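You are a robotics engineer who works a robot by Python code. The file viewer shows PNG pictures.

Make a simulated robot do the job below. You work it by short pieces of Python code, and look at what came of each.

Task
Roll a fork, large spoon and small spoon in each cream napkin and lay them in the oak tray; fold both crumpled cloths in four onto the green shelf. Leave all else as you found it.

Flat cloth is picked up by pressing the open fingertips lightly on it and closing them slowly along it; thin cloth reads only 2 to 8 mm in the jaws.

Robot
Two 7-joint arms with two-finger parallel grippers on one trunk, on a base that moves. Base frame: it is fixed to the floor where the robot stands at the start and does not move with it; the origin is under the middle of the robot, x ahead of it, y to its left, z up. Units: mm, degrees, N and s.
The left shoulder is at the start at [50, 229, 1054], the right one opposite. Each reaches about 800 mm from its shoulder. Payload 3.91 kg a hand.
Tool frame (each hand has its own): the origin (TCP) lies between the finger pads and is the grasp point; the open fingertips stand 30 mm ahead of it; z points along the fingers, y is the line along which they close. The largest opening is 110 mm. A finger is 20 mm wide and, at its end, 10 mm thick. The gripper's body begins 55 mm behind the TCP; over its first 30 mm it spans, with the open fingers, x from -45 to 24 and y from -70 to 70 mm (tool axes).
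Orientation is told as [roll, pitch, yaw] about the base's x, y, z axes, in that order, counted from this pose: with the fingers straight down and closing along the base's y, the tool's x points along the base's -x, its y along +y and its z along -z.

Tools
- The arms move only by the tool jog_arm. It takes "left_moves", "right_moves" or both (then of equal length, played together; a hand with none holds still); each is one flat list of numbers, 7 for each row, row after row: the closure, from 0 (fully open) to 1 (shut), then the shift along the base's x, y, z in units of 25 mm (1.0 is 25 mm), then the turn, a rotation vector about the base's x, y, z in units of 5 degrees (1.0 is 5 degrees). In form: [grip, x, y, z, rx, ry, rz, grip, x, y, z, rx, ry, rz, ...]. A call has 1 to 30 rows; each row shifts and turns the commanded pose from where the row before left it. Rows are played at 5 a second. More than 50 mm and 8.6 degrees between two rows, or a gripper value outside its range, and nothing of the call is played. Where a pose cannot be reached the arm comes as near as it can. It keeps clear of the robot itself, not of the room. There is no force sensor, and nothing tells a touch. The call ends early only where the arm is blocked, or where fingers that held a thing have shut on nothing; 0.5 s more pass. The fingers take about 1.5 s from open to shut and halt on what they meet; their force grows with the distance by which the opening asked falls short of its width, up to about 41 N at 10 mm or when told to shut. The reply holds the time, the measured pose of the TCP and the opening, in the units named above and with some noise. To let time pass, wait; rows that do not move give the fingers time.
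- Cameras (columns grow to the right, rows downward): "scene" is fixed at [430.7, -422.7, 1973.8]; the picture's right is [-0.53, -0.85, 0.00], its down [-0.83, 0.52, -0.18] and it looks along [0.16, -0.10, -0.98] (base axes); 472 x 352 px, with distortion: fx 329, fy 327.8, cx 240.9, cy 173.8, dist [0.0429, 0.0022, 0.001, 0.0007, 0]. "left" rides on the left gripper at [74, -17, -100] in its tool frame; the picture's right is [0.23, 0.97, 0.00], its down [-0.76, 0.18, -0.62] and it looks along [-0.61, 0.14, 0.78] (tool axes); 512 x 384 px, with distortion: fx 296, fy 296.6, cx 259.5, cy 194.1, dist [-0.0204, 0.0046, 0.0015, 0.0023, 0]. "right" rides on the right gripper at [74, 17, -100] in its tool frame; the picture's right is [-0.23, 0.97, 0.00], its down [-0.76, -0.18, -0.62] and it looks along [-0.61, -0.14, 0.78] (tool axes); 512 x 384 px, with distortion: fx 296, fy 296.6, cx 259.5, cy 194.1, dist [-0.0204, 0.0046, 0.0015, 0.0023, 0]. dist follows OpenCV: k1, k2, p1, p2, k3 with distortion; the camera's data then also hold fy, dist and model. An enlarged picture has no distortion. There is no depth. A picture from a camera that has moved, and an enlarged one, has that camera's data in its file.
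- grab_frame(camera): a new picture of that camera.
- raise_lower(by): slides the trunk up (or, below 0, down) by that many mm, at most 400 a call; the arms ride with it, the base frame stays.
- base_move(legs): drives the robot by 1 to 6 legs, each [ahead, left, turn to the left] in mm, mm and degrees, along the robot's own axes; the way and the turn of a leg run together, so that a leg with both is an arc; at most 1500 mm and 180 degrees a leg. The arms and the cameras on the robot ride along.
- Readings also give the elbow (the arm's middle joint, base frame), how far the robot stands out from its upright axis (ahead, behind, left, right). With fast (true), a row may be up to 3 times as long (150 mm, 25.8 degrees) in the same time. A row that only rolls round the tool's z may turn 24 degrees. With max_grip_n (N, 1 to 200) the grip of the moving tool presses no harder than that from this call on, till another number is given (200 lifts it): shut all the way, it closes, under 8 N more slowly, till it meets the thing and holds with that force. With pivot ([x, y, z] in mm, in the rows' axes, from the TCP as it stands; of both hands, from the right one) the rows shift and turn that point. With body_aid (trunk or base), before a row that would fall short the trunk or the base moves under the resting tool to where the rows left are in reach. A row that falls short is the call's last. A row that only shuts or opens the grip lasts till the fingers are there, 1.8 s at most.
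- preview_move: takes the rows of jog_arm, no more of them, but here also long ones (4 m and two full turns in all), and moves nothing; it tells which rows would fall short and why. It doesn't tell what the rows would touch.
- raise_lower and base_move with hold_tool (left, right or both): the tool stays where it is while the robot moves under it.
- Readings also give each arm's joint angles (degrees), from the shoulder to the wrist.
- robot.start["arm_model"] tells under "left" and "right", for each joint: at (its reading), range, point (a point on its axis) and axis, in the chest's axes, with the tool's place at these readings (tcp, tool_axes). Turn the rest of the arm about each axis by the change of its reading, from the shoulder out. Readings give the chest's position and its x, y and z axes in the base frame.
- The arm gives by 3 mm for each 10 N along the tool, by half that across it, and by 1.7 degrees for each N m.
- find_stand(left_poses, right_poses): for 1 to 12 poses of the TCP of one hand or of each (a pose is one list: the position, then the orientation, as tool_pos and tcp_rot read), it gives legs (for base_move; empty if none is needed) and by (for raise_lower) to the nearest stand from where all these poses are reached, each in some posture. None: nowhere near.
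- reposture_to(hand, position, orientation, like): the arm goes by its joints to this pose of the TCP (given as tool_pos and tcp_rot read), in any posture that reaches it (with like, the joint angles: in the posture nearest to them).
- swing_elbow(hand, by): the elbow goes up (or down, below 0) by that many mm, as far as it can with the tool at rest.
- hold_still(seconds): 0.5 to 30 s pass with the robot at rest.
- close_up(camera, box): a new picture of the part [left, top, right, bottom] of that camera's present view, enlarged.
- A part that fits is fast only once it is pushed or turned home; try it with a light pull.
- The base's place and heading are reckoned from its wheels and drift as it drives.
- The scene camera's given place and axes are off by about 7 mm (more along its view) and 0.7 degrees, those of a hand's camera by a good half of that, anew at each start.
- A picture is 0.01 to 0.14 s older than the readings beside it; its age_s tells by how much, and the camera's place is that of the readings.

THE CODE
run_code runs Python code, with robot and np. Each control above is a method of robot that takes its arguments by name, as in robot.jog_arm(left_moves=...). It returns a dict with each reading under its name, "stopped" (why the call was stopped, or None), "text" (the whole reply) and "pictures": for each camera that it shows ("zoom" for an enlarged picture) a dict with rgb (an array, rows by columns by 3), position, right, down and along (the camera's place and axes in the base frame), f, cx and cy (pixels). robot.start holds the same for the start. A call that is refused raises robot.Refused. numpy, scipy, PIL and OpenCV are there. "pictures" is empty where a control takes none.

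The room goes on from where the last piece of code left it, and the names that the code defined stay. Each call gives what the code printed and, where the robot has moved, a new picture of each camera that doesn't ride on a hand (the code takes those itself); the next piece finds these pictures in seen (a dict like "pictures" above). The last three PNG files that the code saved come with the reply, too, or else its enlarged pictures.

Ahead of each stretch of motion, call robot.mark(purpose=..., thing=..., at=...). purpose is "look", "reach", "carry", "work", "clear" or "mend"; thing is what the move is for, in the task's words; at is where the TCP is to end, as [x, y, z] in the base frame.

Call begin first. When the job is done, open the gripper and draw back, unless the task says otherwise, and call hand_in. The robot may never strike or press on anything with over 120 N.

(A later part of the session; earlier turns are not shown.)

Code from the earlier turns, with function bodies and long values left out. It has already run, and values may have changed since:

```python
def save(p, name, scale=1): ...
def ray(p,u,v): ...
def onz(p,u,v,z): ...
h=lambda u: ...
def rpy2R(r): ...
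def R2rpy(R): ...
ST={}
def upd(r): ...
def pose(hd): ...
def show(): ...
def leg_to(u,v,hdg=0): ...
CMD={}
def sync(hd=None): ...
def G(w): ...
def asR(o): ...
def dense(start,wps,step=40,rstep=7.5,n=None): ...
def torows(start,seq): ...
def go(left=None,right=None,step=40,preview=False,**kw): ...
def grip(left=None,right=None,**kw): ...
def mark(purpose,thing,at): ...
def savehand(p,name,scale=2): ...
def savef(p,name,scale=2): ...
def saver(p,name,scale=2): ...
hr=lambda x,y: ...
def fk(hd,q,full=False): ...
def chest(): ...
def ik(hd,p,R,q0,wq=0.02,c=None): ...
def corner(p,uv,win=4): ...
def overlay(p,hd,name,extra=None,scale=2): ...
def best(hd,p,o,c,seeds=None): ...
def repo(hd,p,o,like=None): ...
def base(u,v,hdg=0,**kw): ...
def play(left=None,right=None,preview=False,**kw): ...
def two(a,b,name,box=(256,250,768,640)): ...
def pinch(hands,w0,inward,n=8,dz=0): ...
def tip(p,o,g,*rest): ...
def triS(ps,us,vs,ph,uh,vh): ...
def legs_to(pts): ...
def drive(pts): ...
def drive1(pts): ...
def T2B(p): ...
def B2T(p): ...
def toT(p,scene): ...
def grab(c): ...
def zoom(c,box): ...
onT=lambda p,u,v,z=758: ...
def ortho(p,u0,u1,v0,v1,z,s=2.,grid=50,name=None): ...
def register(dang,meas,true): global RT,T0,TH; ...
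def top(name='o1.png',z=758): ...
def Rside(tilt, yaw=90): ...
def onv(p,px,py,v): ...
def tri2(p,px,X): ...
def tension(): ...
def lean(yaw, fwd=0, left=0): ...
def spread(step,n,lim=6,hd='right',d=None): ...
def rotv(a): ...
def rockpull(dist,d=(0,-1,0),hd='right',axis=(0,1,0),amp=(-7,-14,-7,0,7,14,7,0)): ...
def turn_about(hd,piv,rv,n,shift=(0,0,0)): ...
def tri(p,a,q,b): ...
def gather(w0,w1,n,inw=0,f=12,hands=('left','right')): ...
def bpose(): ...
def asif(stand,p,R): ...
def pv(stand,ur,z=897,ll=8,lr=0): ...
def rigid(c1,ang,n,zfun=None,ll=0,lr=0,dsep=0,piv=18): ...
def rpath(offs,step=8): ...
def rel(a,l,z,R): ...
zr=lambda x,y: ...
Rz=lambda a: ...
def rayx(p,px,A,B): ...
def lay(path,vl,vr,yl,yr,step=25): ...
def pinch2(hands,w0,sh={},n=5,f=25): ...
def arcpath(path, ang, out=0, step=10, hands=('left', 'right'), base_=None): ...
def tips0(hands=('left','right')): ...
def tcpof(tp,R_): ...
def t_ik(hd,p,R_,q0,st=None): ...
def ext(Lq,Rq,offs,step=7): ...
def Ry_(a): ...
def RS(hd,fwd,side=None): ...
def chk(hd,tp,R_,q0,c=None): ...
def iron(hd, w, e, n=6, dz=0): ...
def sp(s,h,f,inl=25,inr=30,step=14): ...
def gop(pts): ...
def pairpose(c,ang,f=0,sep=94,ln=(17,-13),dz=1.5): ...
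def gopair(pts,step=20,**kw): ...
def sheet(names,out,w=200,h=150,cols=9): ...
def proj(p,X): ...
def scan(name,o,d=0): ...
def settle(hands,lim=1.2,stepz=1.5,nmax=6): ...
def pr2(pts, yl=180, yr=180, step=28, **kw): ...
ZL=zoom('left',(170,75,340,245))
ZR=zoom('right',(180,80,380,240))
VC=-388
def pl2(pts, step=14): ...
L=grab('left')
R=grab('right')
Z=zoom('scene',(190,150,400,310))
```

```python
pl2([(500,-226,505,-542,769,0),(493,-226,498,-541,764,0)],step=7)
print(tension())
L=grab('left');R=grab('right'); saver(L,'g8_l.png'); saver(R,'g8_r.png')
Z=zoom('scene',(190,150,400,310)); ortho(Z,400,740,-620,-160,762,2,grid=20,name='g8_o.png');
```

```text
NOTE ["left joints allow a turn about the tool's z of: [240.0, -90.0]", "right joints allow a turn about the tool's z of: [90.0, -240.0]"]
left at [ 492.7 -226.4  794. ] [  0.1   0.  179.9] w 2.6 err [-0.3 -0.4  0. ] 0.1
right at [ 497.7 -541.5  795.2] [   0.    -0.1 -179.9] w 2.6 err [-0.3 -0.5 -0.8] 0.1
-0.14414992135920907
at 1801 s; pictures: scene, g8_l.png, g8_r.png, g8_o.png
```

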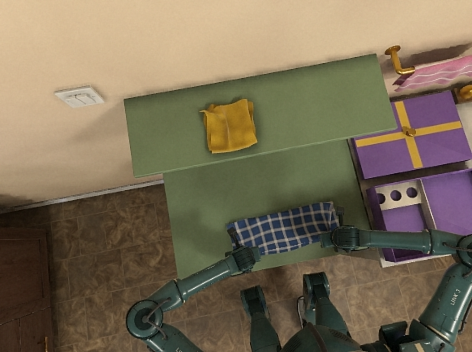

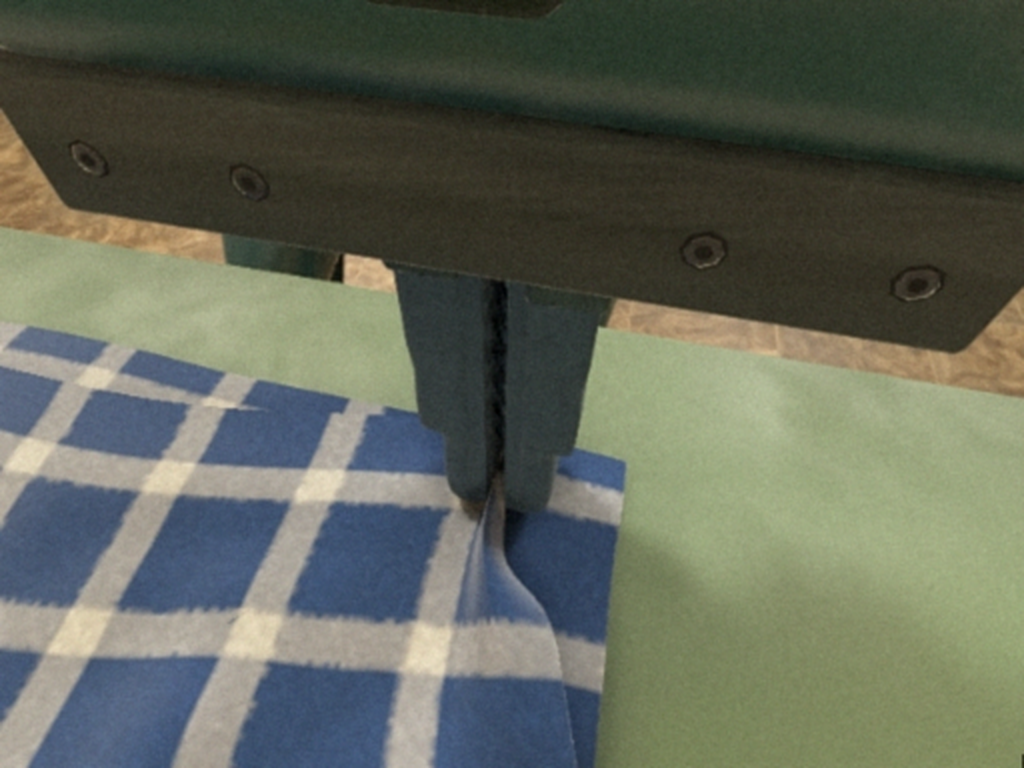

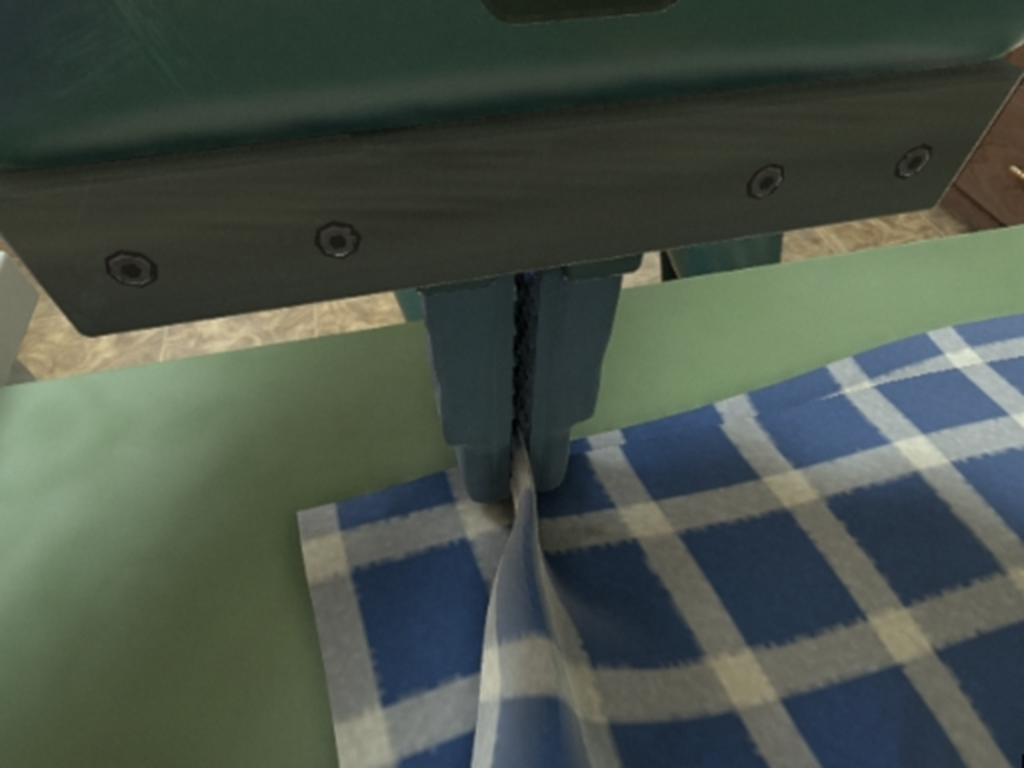

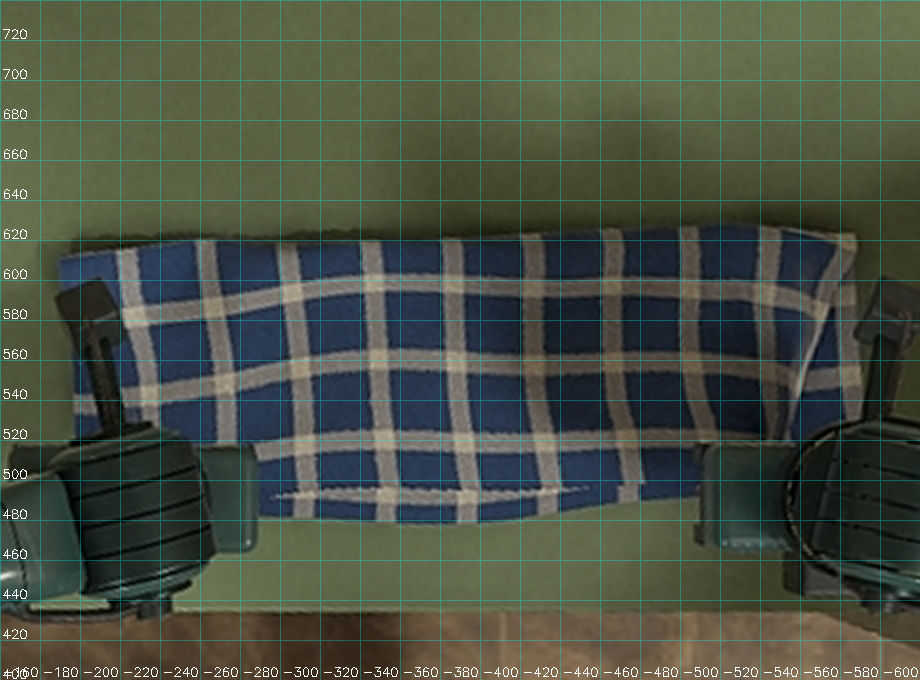

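```python
pl2([(493,-226,498,-541,760.8,0)],step=4)
e_=np.array([0,1.,0])
play(left=iron('left',44,e_,7),right=iron('right',50,-e_,7))
L=grab('left');R=grab('right'); two(L,R,'g9_h.png')
mark('clear','blue checked cloth, folded once',(490,-391,840))
go(left=[(CMD['left'][0]+[0,0,40],CMD['left'][1],CMD['left'][2],14)],right=[(CMD['right'][0]+[0,0,40],CMD['right'][1],CMD['right'][2],14)])
L=grab('left');R=grab('right'); saver(L,'g9_l.png'); saver(R,'g9_r.png')
Z=zoom('scene',(190,150,400,310)); ortho(Z,400,740,-620,-160,762,2,grid=20,name='g9_o.png');
```

```text
NOTE ["left joints allow a turn about the tool's z of: [240.0, -90.0]", "right joints allow a turn about the tool's z of: [90.0, -240.0]"]
left at [ 492.4 -226.4  791.5] [  0.1   0.  179.9] w 2.6 err [-0.6 -0.4  0.7] 0.1
right at [ 498.  -541.1  793.1] [  0.   0. 180.] w 2.6 err [-0.  -0.1  0.3] 0.0
NOTE ["left joints allow a turn about the tool's z of: [240.0, -100.0]", "right joints allow a turn about the tool's z of: [100.0, -240.0]"]
left at [ 492.4 -204.9  791.5] [  0.3   0.  179.9] w 44.2 err [-0.6 -0.9  0.7] 0.3
right at [ 497.8 -565.9  793.4] [  0.    0.3 180. ] w 50.2 err [-0.2  0.1  0.6] 0.3
NOTE ["left joints allow a turn about the tool's z of: [240.0, -100.0]", "right joints allow a turn about the tool's z of: [100.0, -240.0]"]
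left at [ 492.  -204.7  830.6] [  0.3   0.  179.8] w 44.2 err [-1.  -0.7 -0.2] 0.4
right at [ 497.7 -565.8  833. ] [  0.1   0.2 180. ] w 49.8 err [-0.3  0.2  0.2] 0.2
at 1805 s; pictures: scene, g9_l.png, g9_r.png, g9_o.png
```

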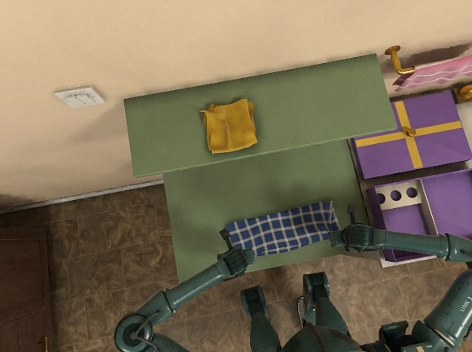

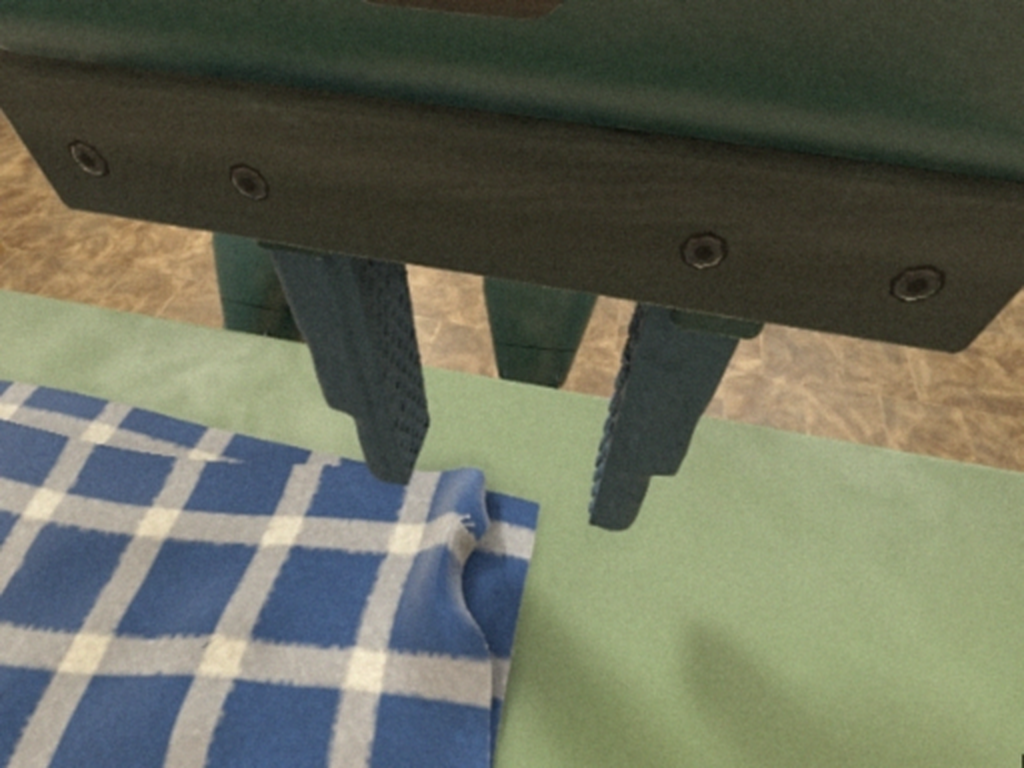

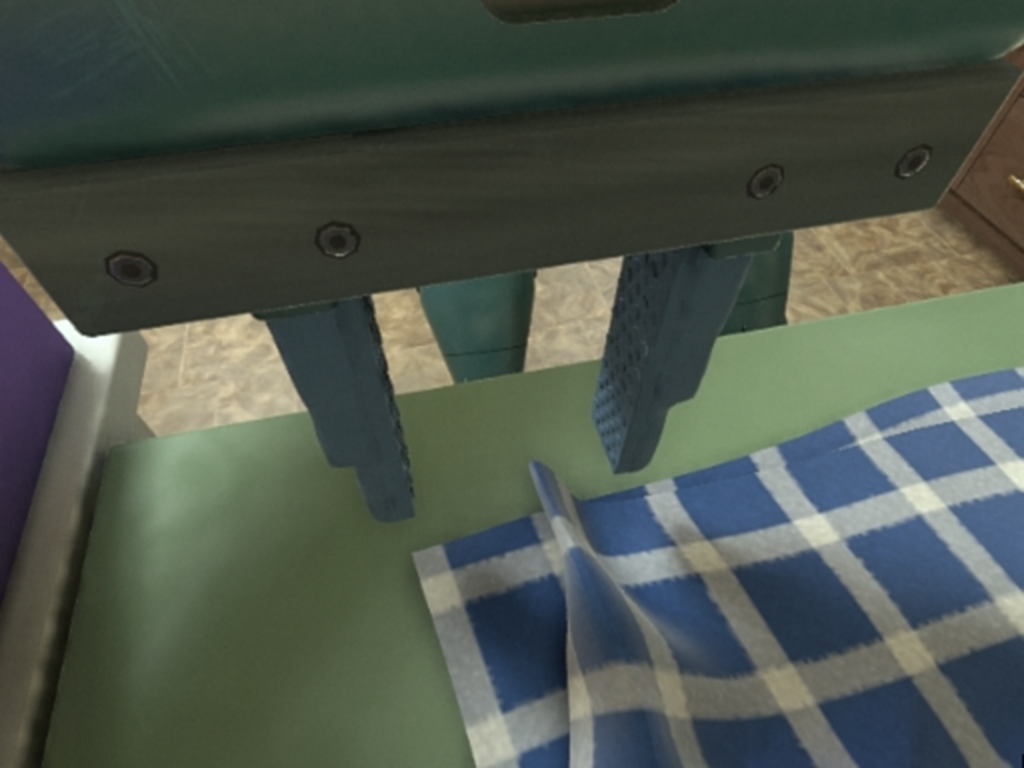

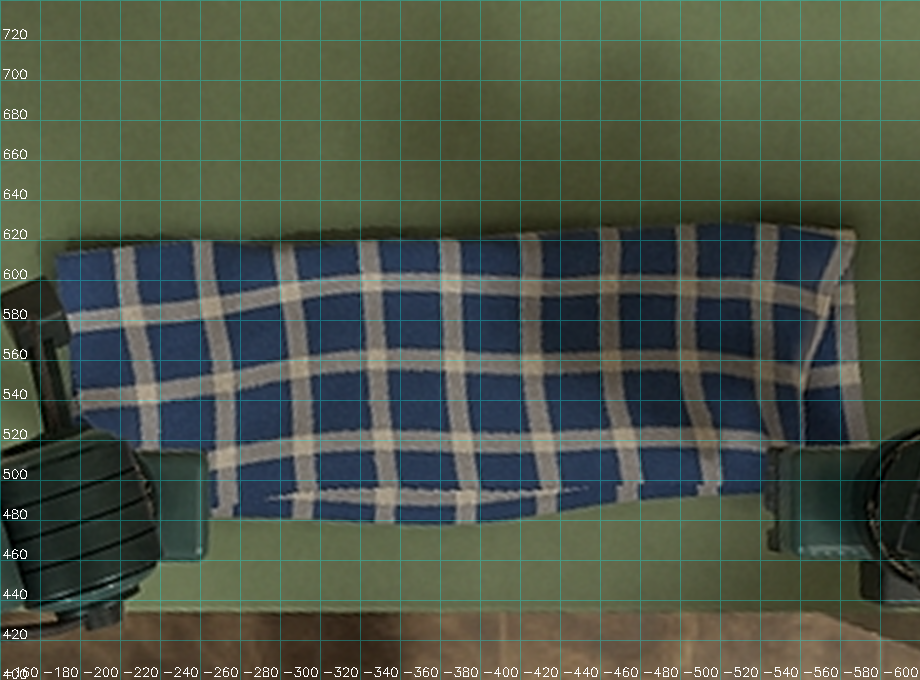

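```python
mark('reach','middle of the halved blue checked cloth',(496,-393,792))
go(left=[tip((494,-300,812),lean(180,3,0),G(40),30),tip((496,-393,788),lean(180,6,0),G(38),22)],right=[tip((570,-560,820),lean(180,-3,0),G(42),30),tip((625,-500,822),lean(180,-8,0),G(38),22)])
L=grab('left');R=grab('right'); saver(L,'h1_l.png'); saver(R,'h1_r.png')
a=ortho(L,455,555,-450,-340,762,5,grid=10,name='h1_o.png')
for hd in('left','right'): print(hd,pose(hd)[0]+30*pose(hd)[1][:,2])
```

```text
NOTE ["left joints allow a turn about the tool's z of: [260.0, -70.0]", "right joints allow a turn about the tool's z of: [130.0, -220.0]"]
left at [ 491.7 -394.7  817.3] [ -0.2   6.1 180. ] w 38.0 err [-1.2 -1.7 -0.5] 0.2
right at [ 628.8 -499.4  851.6] [  0.1  -8.2 180. ] w 38.6 err [-0.3  0.6 -0.1] 0.2
left [ 494.9 -394.6  787.5]
right [ 624.6 -499.5  821.9]
at 1807 s; pictures: scene, h1_l.png, h1_r.png, h1_o.png
```

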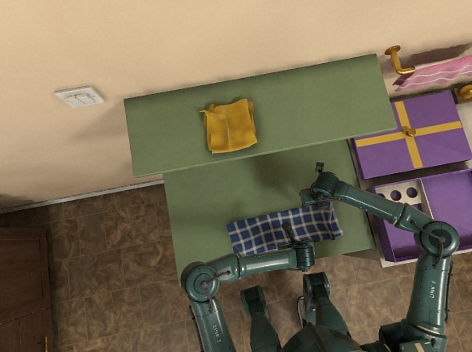

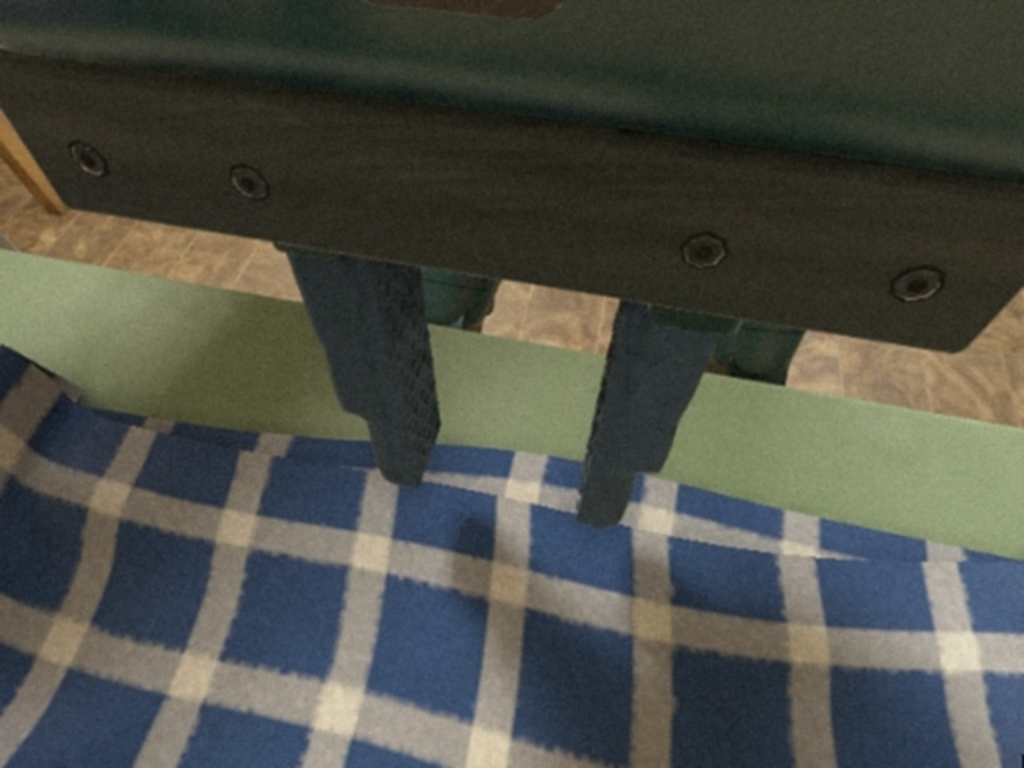

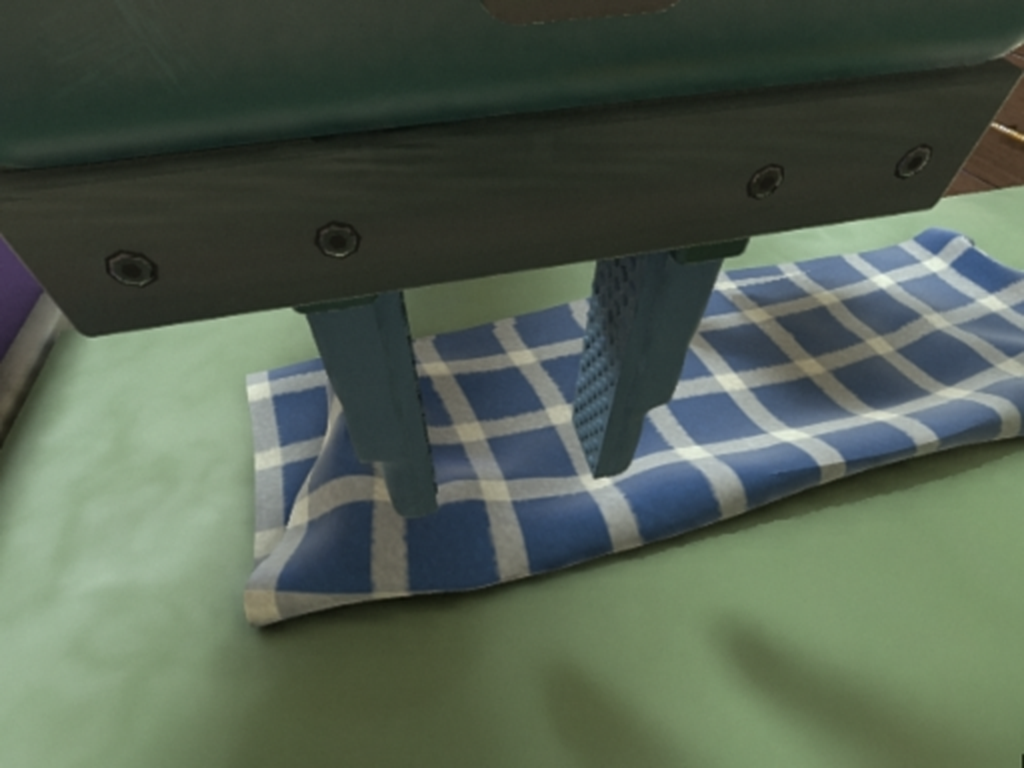

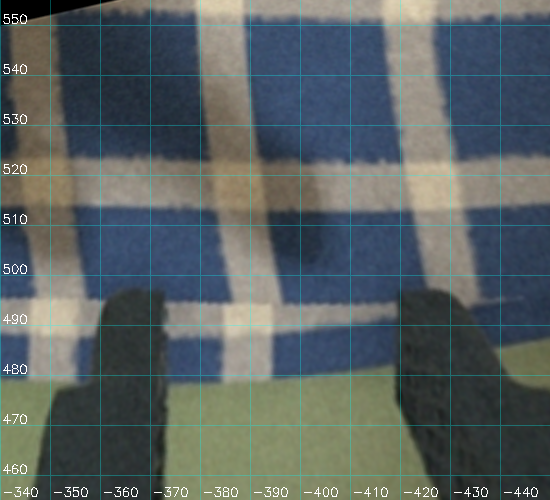

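```python
go(left=[tip((496.5,-393,768),lean(180,6,0),G(38),12),tip((496.5,-393,759.8),lean(180,6,0),G(38),4)])
L=grab('left'); La=L
mark('work','pinch the middle of the open edge of the blue cloth',(493,-393,790))
pinch2(['left'],38,n=8)
L=grab('left'); two(La,L,'h2_h.png'); R=grab('right'); saver(R,'h2_r.png')
ZL=zoom('left',(200,75,330,175)); saver(ZL,'h2_l.png',2)
```

```text
NOTE ["left joints allow a turn about the tool's z of: [260.0, -80.0]"]
left at [ 492.3 -395.   790.6] [  0.    6.2 179.9] w 38.0 err [-1. -2.  1.] 0.2
NOTE ["left joints allow a turn about the tool's z of: [260.0, -80.0]"]
left at [ 492.7 -394.9  790.9] [  0.    6.1 180. ] w 4.0 err [-0.6 -1.9  1.3] 0.1
at 1812 s; pictures: scene, h2_h.png, h2_r.png, h2_l.png
```

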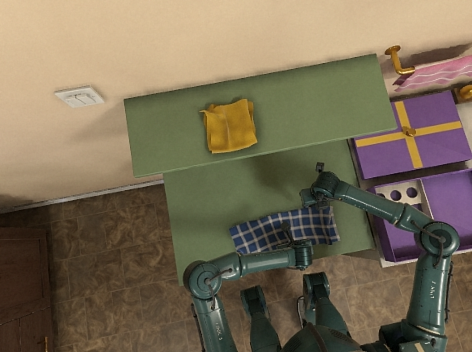

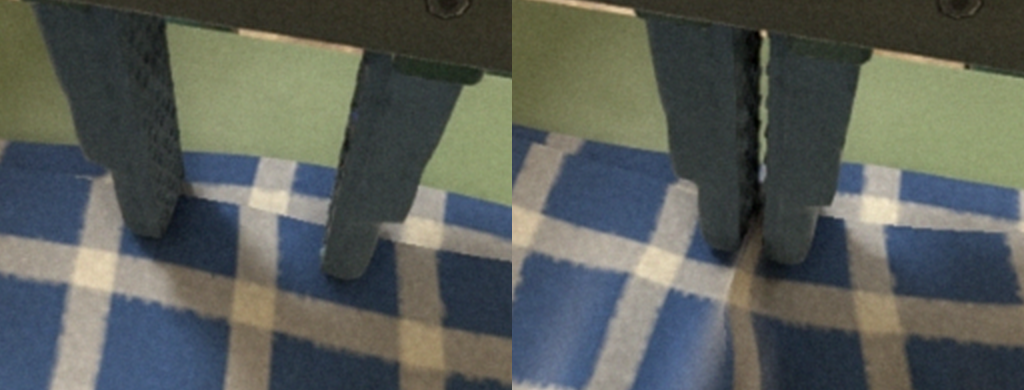

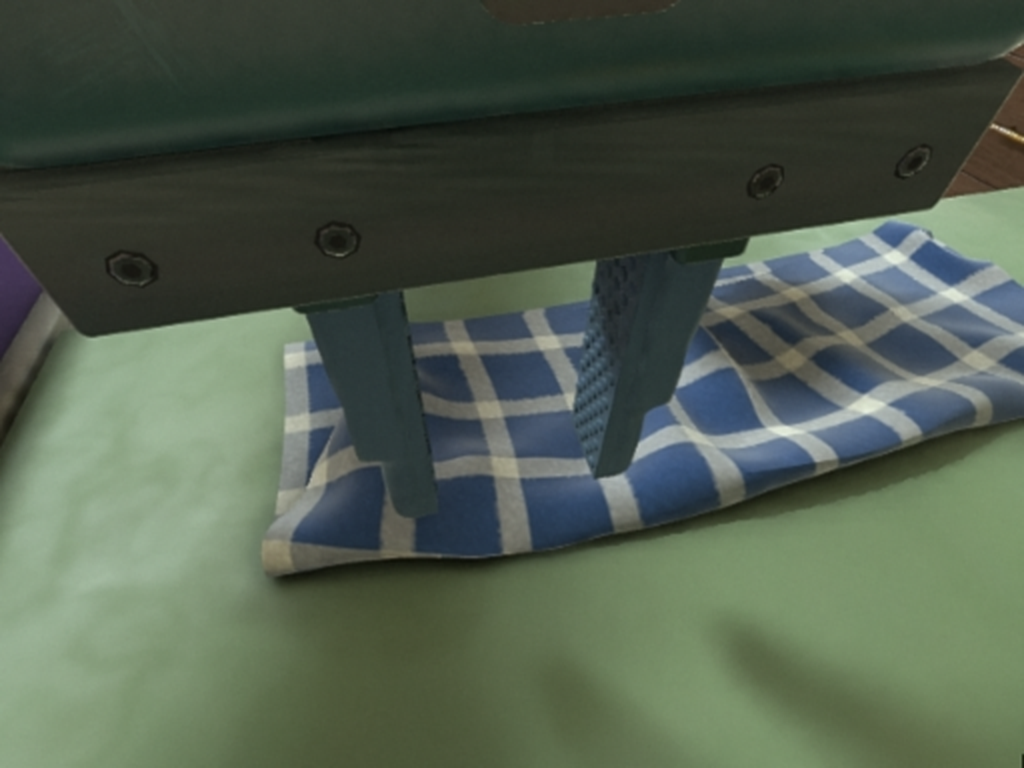

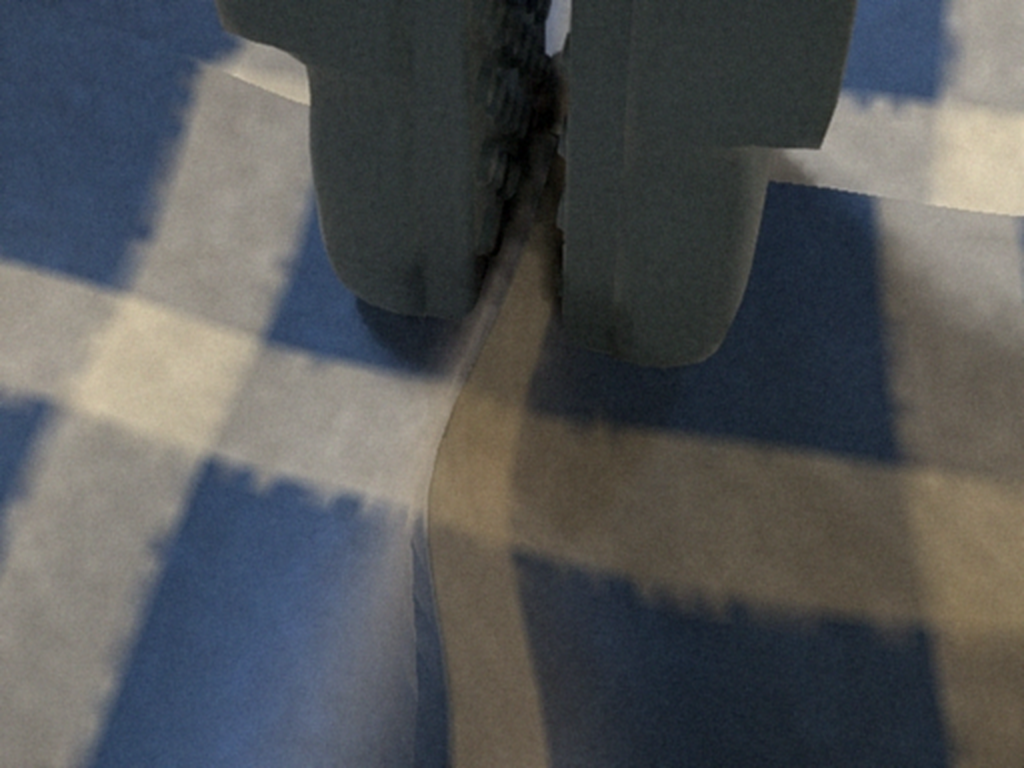

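```python
q=onT(R,*hr(827,470),765); print(q)
mark('reach','middle of the fold of the blue cloth',(608,-387,795))
tl=pose('left')[0]+30*pose('left')[1][:,2]; print(tl)
go(left=[tip((496.5,-393,763),lean(180,13,0),1.0,20),tip((496.5,-393,765),lean(180,19,0),1.0,20),tip((496.5,-393,765),lean(180,20,0),1.0,20)],
   right=[tip((625,-490,820),lean(180,-9,0),G(38),20),tip((616,-440,806),lean(180,-9,0),G(38),20),tip((q[0]-14,q[1]-3.5,790),lean(180,-9,0),G(38),20)])
R=grab('right'); saver(R,'h3_r.png'); ortho(R,560,660,-440,-330,765,5,grid=10,name='h3_o.png')
Z=zoom('scene',(190,150,400,310)); save(Z,'h3_z.png',2)
for hd in('left','right'): print(hd,pose(hd)[0]+30*pose(hd)[1][:,2])
```

```text
[ 612.9 -378.4  765. ]
[ 495.9 -394.9  761.1]
NOTE ["left joints allow a turn about the tool's z of: [290.0, -90.0]", "right joints allow a turn about the tool's z of: [130.0, -230.0]"]
left at [ 485.3 -393.9  793.2] [ -0.1  20.1 180. ] w 4.0 err [-0.9 -0.9  0. ] 0.1
right at [ 603.1 -382.1  819.1] [ -0.2  -8.9 180. ] w 38.6 err [-0.4 -0.2 -0.5] 0.2
left [ 495.6 -393.9  765. ]
right [ 598.5 -382.   789.5]
at 1813 s; pictures: scene, h3_r.png, h3_o.png, h3_z.png
```

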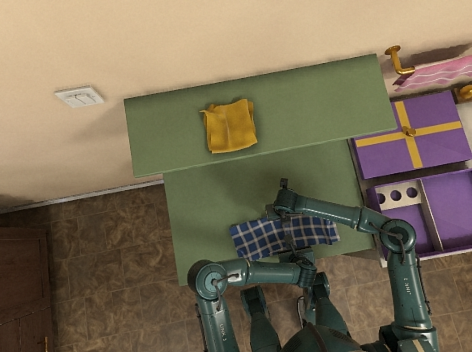

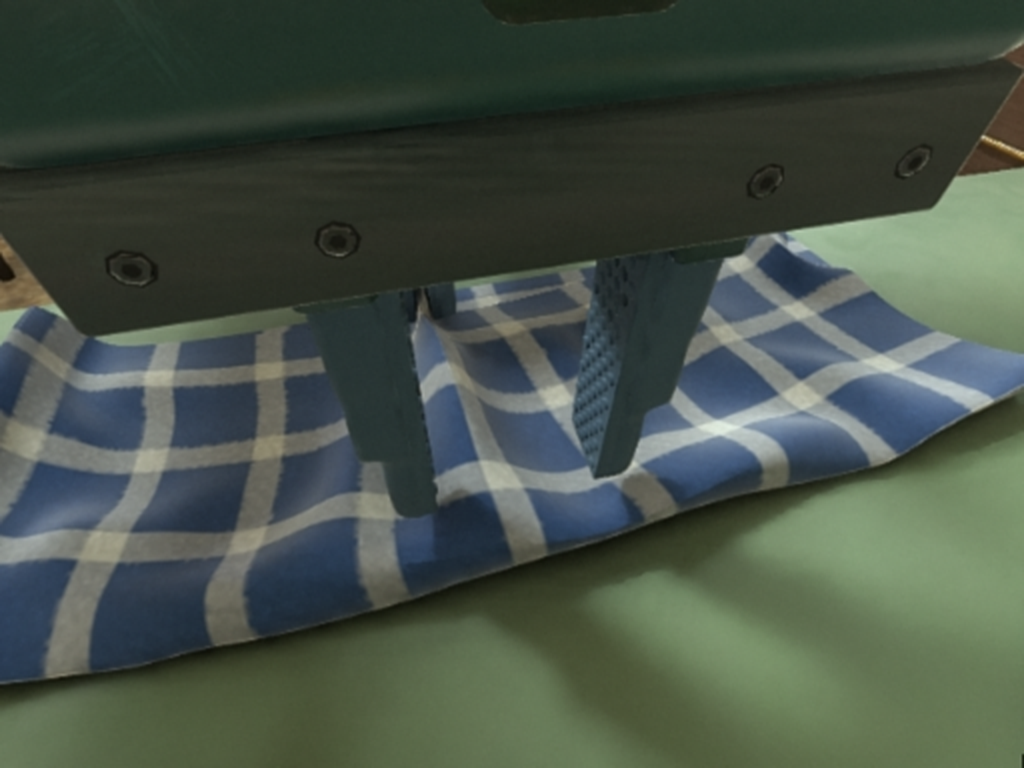

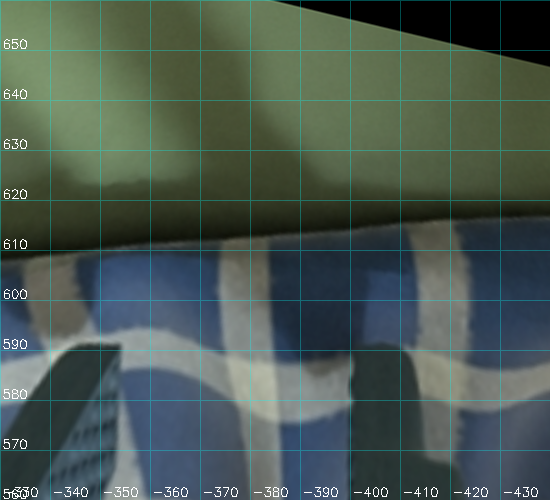

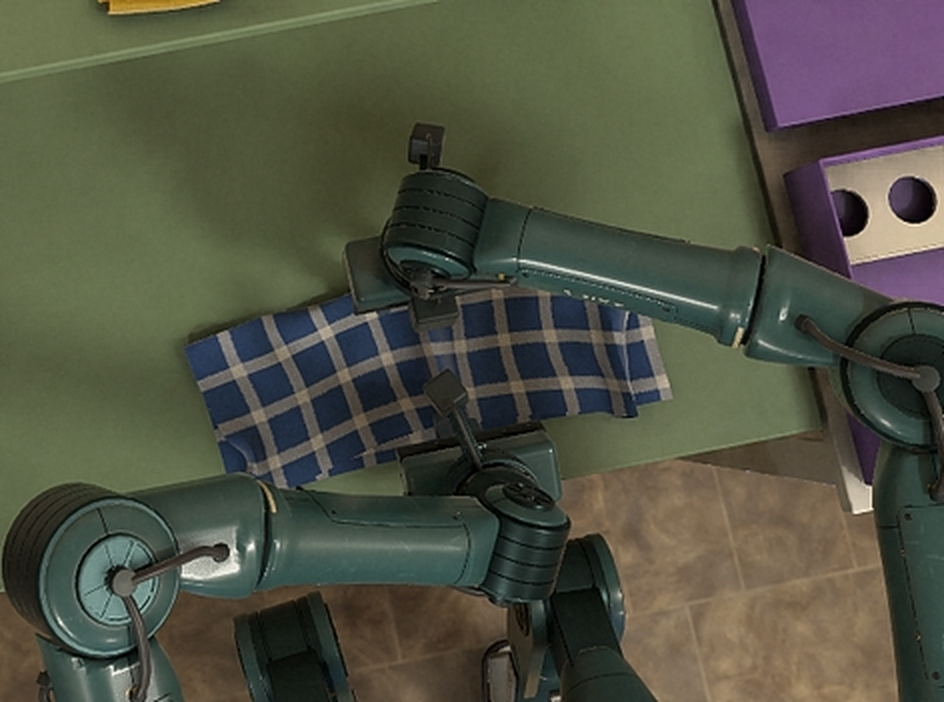

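```python
go(right=[tip((598.5,-384,771),lean(180,-7.5,0),G(38),12),tip((598.5,-384,761.8),lean(180,-7.5,0),G(38),4)])
Ra=grab('right')
mark('work','pinch the middle of the fold of the blue cloth',(602,-384,792))
pinch2(['right'],38,n=8)
R=grab('right'); two(Ra,R,'h4_h.png'); saver(R,'h4_r.png')
```

```text
NOTE ["right joints allow a turn about the tool's z of: [110.0, -230.0]"]
right at [ 602.4 -383.5  794.2] [  0.1  -7.3 180. ] w 38.3 err [-0.   0.5  2.7] 0.2
NOTE ["right joints allow a turn about the tool's z of: [110.0, -230.0]"]
right at [ 602.7 -383.8  794.4] [  0.2  -7.3 179.9] w 4.3 err [0.3 0.2 2.9] 0.3
at 1819 s; pictures: scene, h4_h.png, h4_r.png
```

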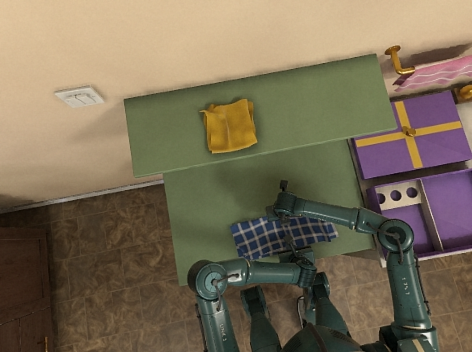

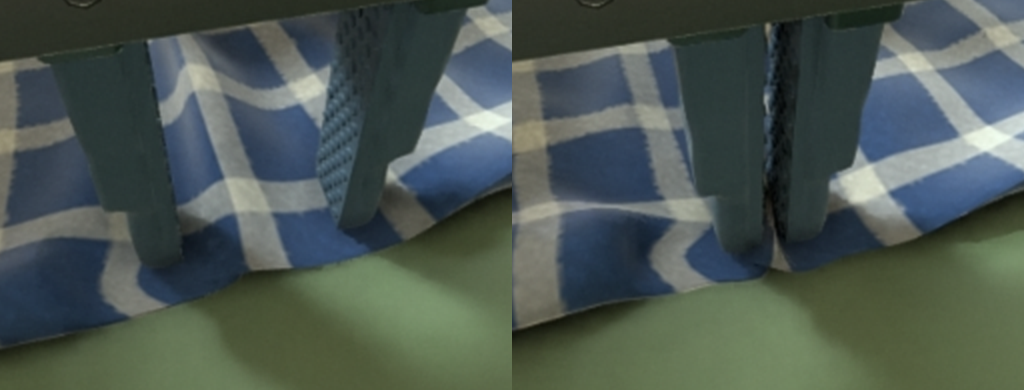

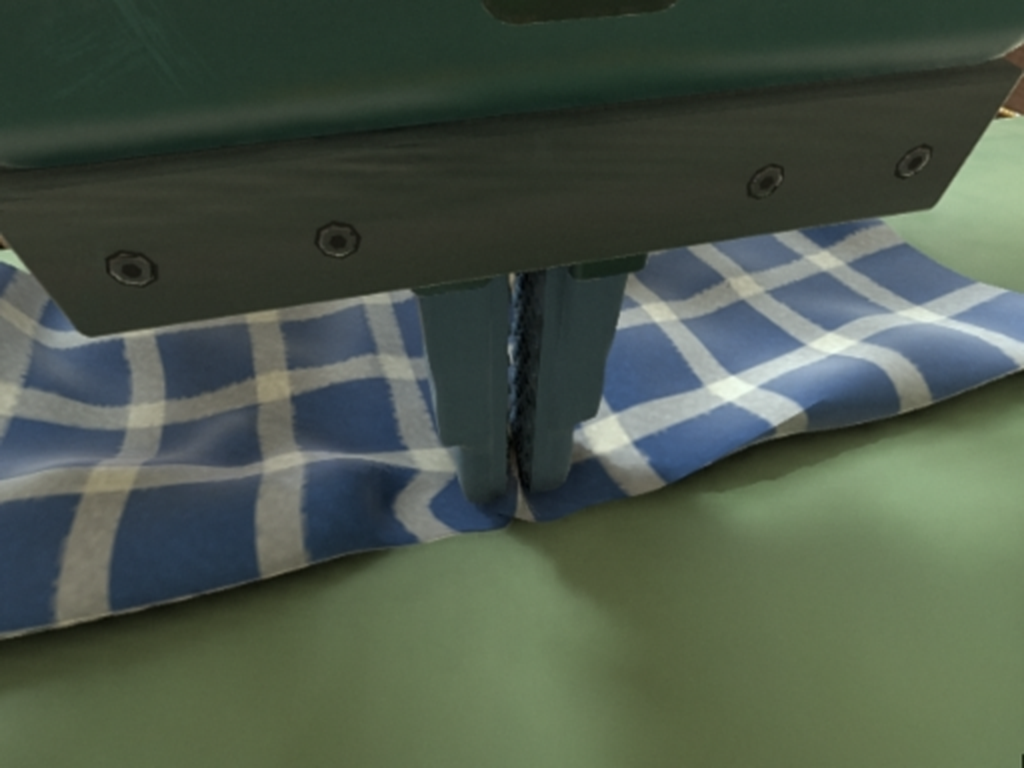

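```python
mark('work','second fold of the blue checked cloth',(547,-392,1000))
gopair([((547,-389,785),5,0,105,(20,-8)),((547,-389,860),3,0,108,(18,-10)),((547,-391,935),0,0,109,(17,-11)),((547,-393,985),-12,0,109,(17,-11))],step=20)
print(tension())
L=grab('left');R=grab('right'); saver(L,'h5_l.png'); saver(R,'h5_r.png')
Z=zoom('scene',(220,170,380,290)); save(Z,'h5_z.png',2)
```

```text
NOTE ["left joints allow a turn about the tool's z of: [250.0, -130.0]", "right joints allow a turn about the tool's z of: [120.0, -240.0]"]
left at [ 486.1 -380.6 1013.6] [  0.2  17.5 168.1] w 4.0 err [ 1.  -0.8 -0.1] 0.5
right at [ 603.6 -404.2 1014.3] [  0.1 -11.5 168.4] w 2.0 err [-2.3  1.3 -1.6] 0.7
3.7202986027917118
at 1823 s; pictures: scene, h5_l.png, h5_r.png, h5_z.png
```

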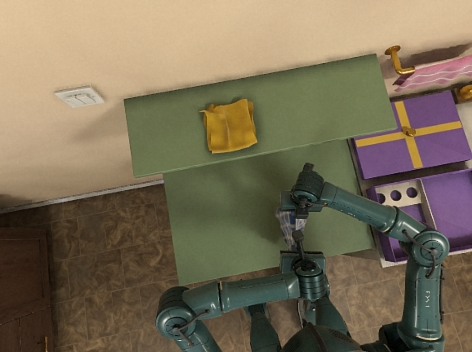

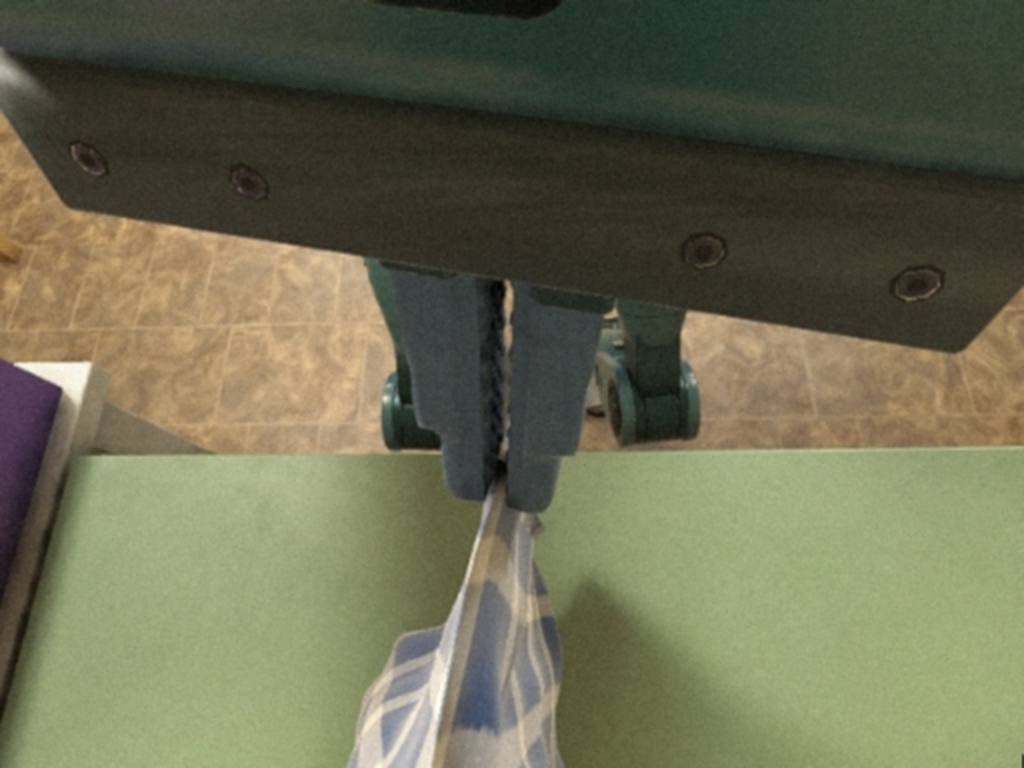

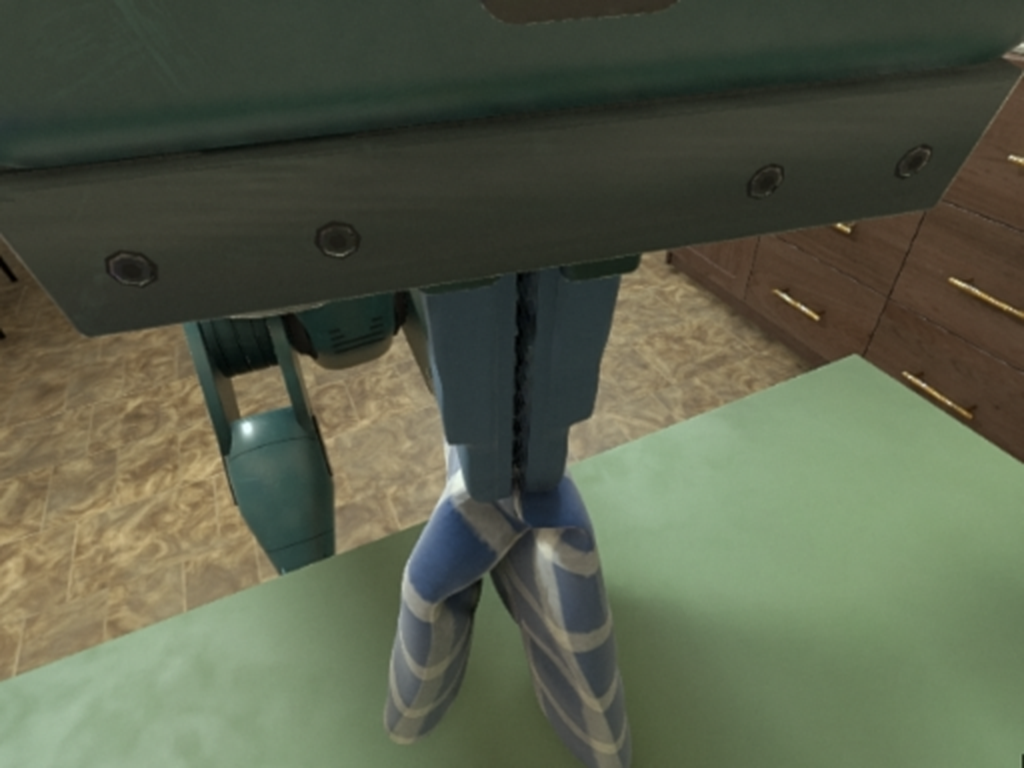

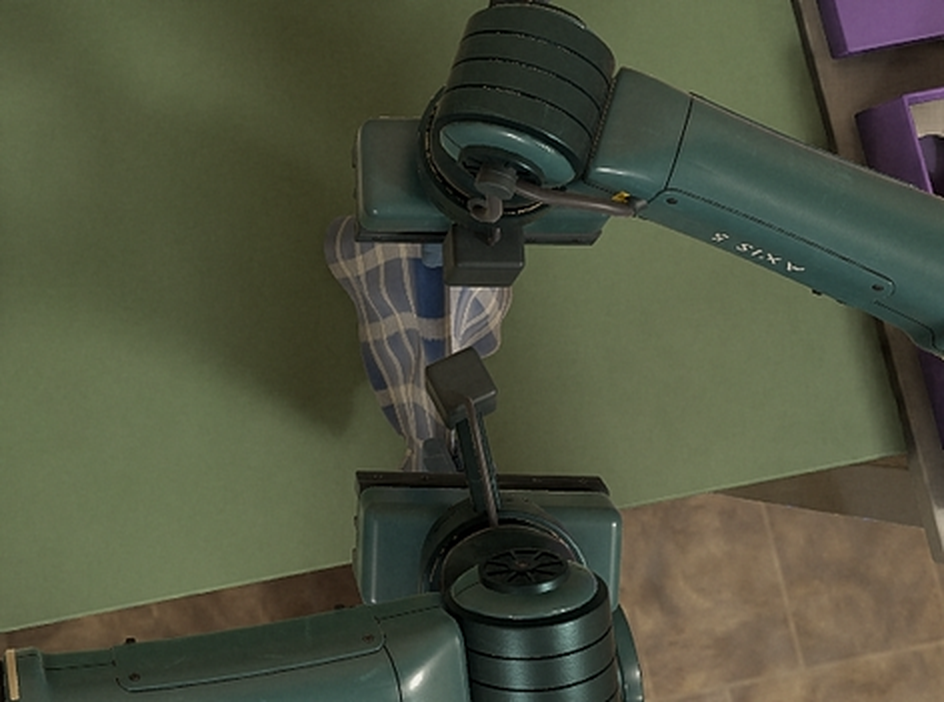

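```python
mark('carry','folded blue checked cloth to the green shelf',(930,-445,1185))
LN=(17,-11);SEP=104
pts=[((546,-394,990),-22,0,SEP,LN),((542,-398,1005),-55,3,SEP,LN),((535,-400,1020),-88,8,SEP,LN)]
cc,C=chest()
ql=ST['left_joint angles'];qr=ST['right_joint angles']
for p in pts:
    a,b=pairpose(*p); ql=chk('left',a[0],a[1],ql); qr=chk('right',b[0],b[1],qr)
c2=np.array([213,-392,1278])
for p in [((630,-405,1245),-90,10),((640,-440,1270),-90,15),((750,-445,1250),-90,25),((850,-445,1200),-90,30),((948,-445,1158),-90,33)]:
    a,b=pairpose(*p,SEP,LN); ql=chk('left',a[0],a[1],ql,c2); qr=chk('right',b[0],b[1],qr,c2)
gopair(pts,preview=True)
```

```text
left [ 497.8 -374.5  990. ] [119.  22. -90. 113. -77.  83.  69.] err 0.0 elb [ 420.  -50. 1194.]
right [ 594.2 -413.5  991.5] [114.  16. -99.  73. -56.  97.  81.] err 0.0 elb [ 457. -671. 1172.]
left [ 512.2 -355.4 1005. ] [114.  28. -84. 111. -75.  84.  28.] err 0.0 elb [ 418.  -16. 1167.]
right [ 571.8 -440.6 1006.5] [ 121.   28. -102.   89.  -54.   86.  116.] err 0.0 elb [ 425. -734. 1192.]
left [ 533.2 -348.  1020. ] [109.  30. -79. 105. -72.  86. -12.] err 0.0 elb [ 422.   -7. 1145.]
right [ 536.8 -452.  1021.5] [ 132.   35. -106.  107.  -58.   77.  156.] err 0.0 elb [ 382. -768. 1224.]
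left [ 630. -353. 1245.] [109.  33. -79. 107. -74.  86. -14.] err 0.0 elb [ 517.  -10. 1369.]
right [ 630.  -457.  1246.5] [ 132.   33. -106.  107.  -60.   74.  158.] err 0.0 elb [ 468. -772. 1456.]
left [ 640. -388. 1270.] [112.  27. -79. 103. -77.  85. -12.] err 0.0 elb [ 526.  -41. 1389.]
right [ 640.  -492.  1271.5] [ 135.   39. -106.  108.  -62.   76.  155.] err 0.0 elb [ 446. -800. 1455.]
left [ 750. -393. 1250.] [108.  23. -85.  90. -89.  77. -24.] err 0.0 elb [ 541.  -62. 1372.]
right [ 750.  -497.  1251.5] [ 128.   34. -110.   96.  -74.   67.  147.] err 0.0 elb [ 478. -779. 1438.]
left [ 850. -393. 1200.] [101.  16. -89.  71. -95.  67. -37.] err 0.0 elb [ 560.  -95. 1339.]
right [ 850.  -497.  1201.5] [ 117.   26. -113.   78.  -79.   57.  138.] err 0.0 elb [ 521. -742. 1402.]
left [ 948. -393. 1158.] [ 95.  -0. -87.  33. -93.  59. -62.] err 0.0 elb [ 572. -183. 1304.]
right [ 948.  -497.  1159.5] [ 104.   13. -110.   46.  -76.   54.  120.] err 0.0 elb [ 562. -674. 1345.]
PREVIEW every row is in reach
at 1823 s; pictures: scene
```

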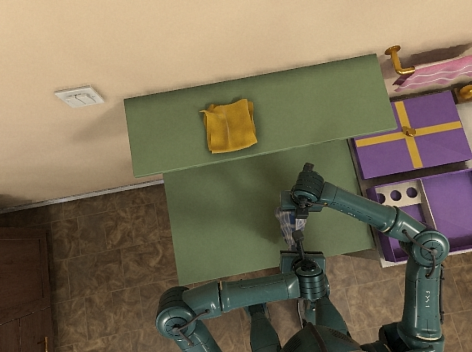

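```python
gopair(pts,step=22); print(tension())
r=upd(robot.raise_lower(by=228)); sync()
drive1([(213,-392,0)])
for hd in('left','right'): print(hd,pose(hd)[0]+30*pose(hd)[1][:,2])
L=grab('left');R=grab('right'); saver(L,'h6_l.png'); saver(R,'h6_r.png')
Z=zoom('scene',(230,120,390,240)); save(Z,'h6_z.png',2)
```

```text
NOTE ["left joints allow a turn about the tool's z of: [160.0, -230.0]", "right joints allow a turn about the tool's z of: [40.0, -340.0]"]
left at [ 528.1 -340.8 1048.3] [-8.4 17.  89.5] w 3.6 err [-0.8 -1.4 -0.1] 0.2
right at [ 533.5 -457.7 1050.5] [ -7.9 -10.8  93.6] w 2.3 err [ 0.6  0.1 -0.2] 0.3
1.4692658274849744
left [ 618.9 -365.1 1276. ] [-8.4 17.  87.6] w 3.6 q [109.7, 30.1, -79.8, 105.0, -72.3, 85.8, -11.8] elb [ 524.1  -28.  1374.9]
right [ 619.7 -481.8 1278.4] [ -7.9 -10.8  91.7] w 2.3 q [133.3, 34.7, -107.5, 106.4, -56.7, 76.1, 155.0] elb [ 455.6 -784.8 1455. ]
base [ 210.2 -392.3] -0.6 chest z 1277.7 t 1831.5 stopped None out [460.0, 300.0, 430.0, 460.0]
left [ 622.9 -374.  1247.6]
right [ 623.7 -476.2 1249.2]
at 1834 s; pictures: scene, h6_l.png, h6_r.png, h6_z.png
```

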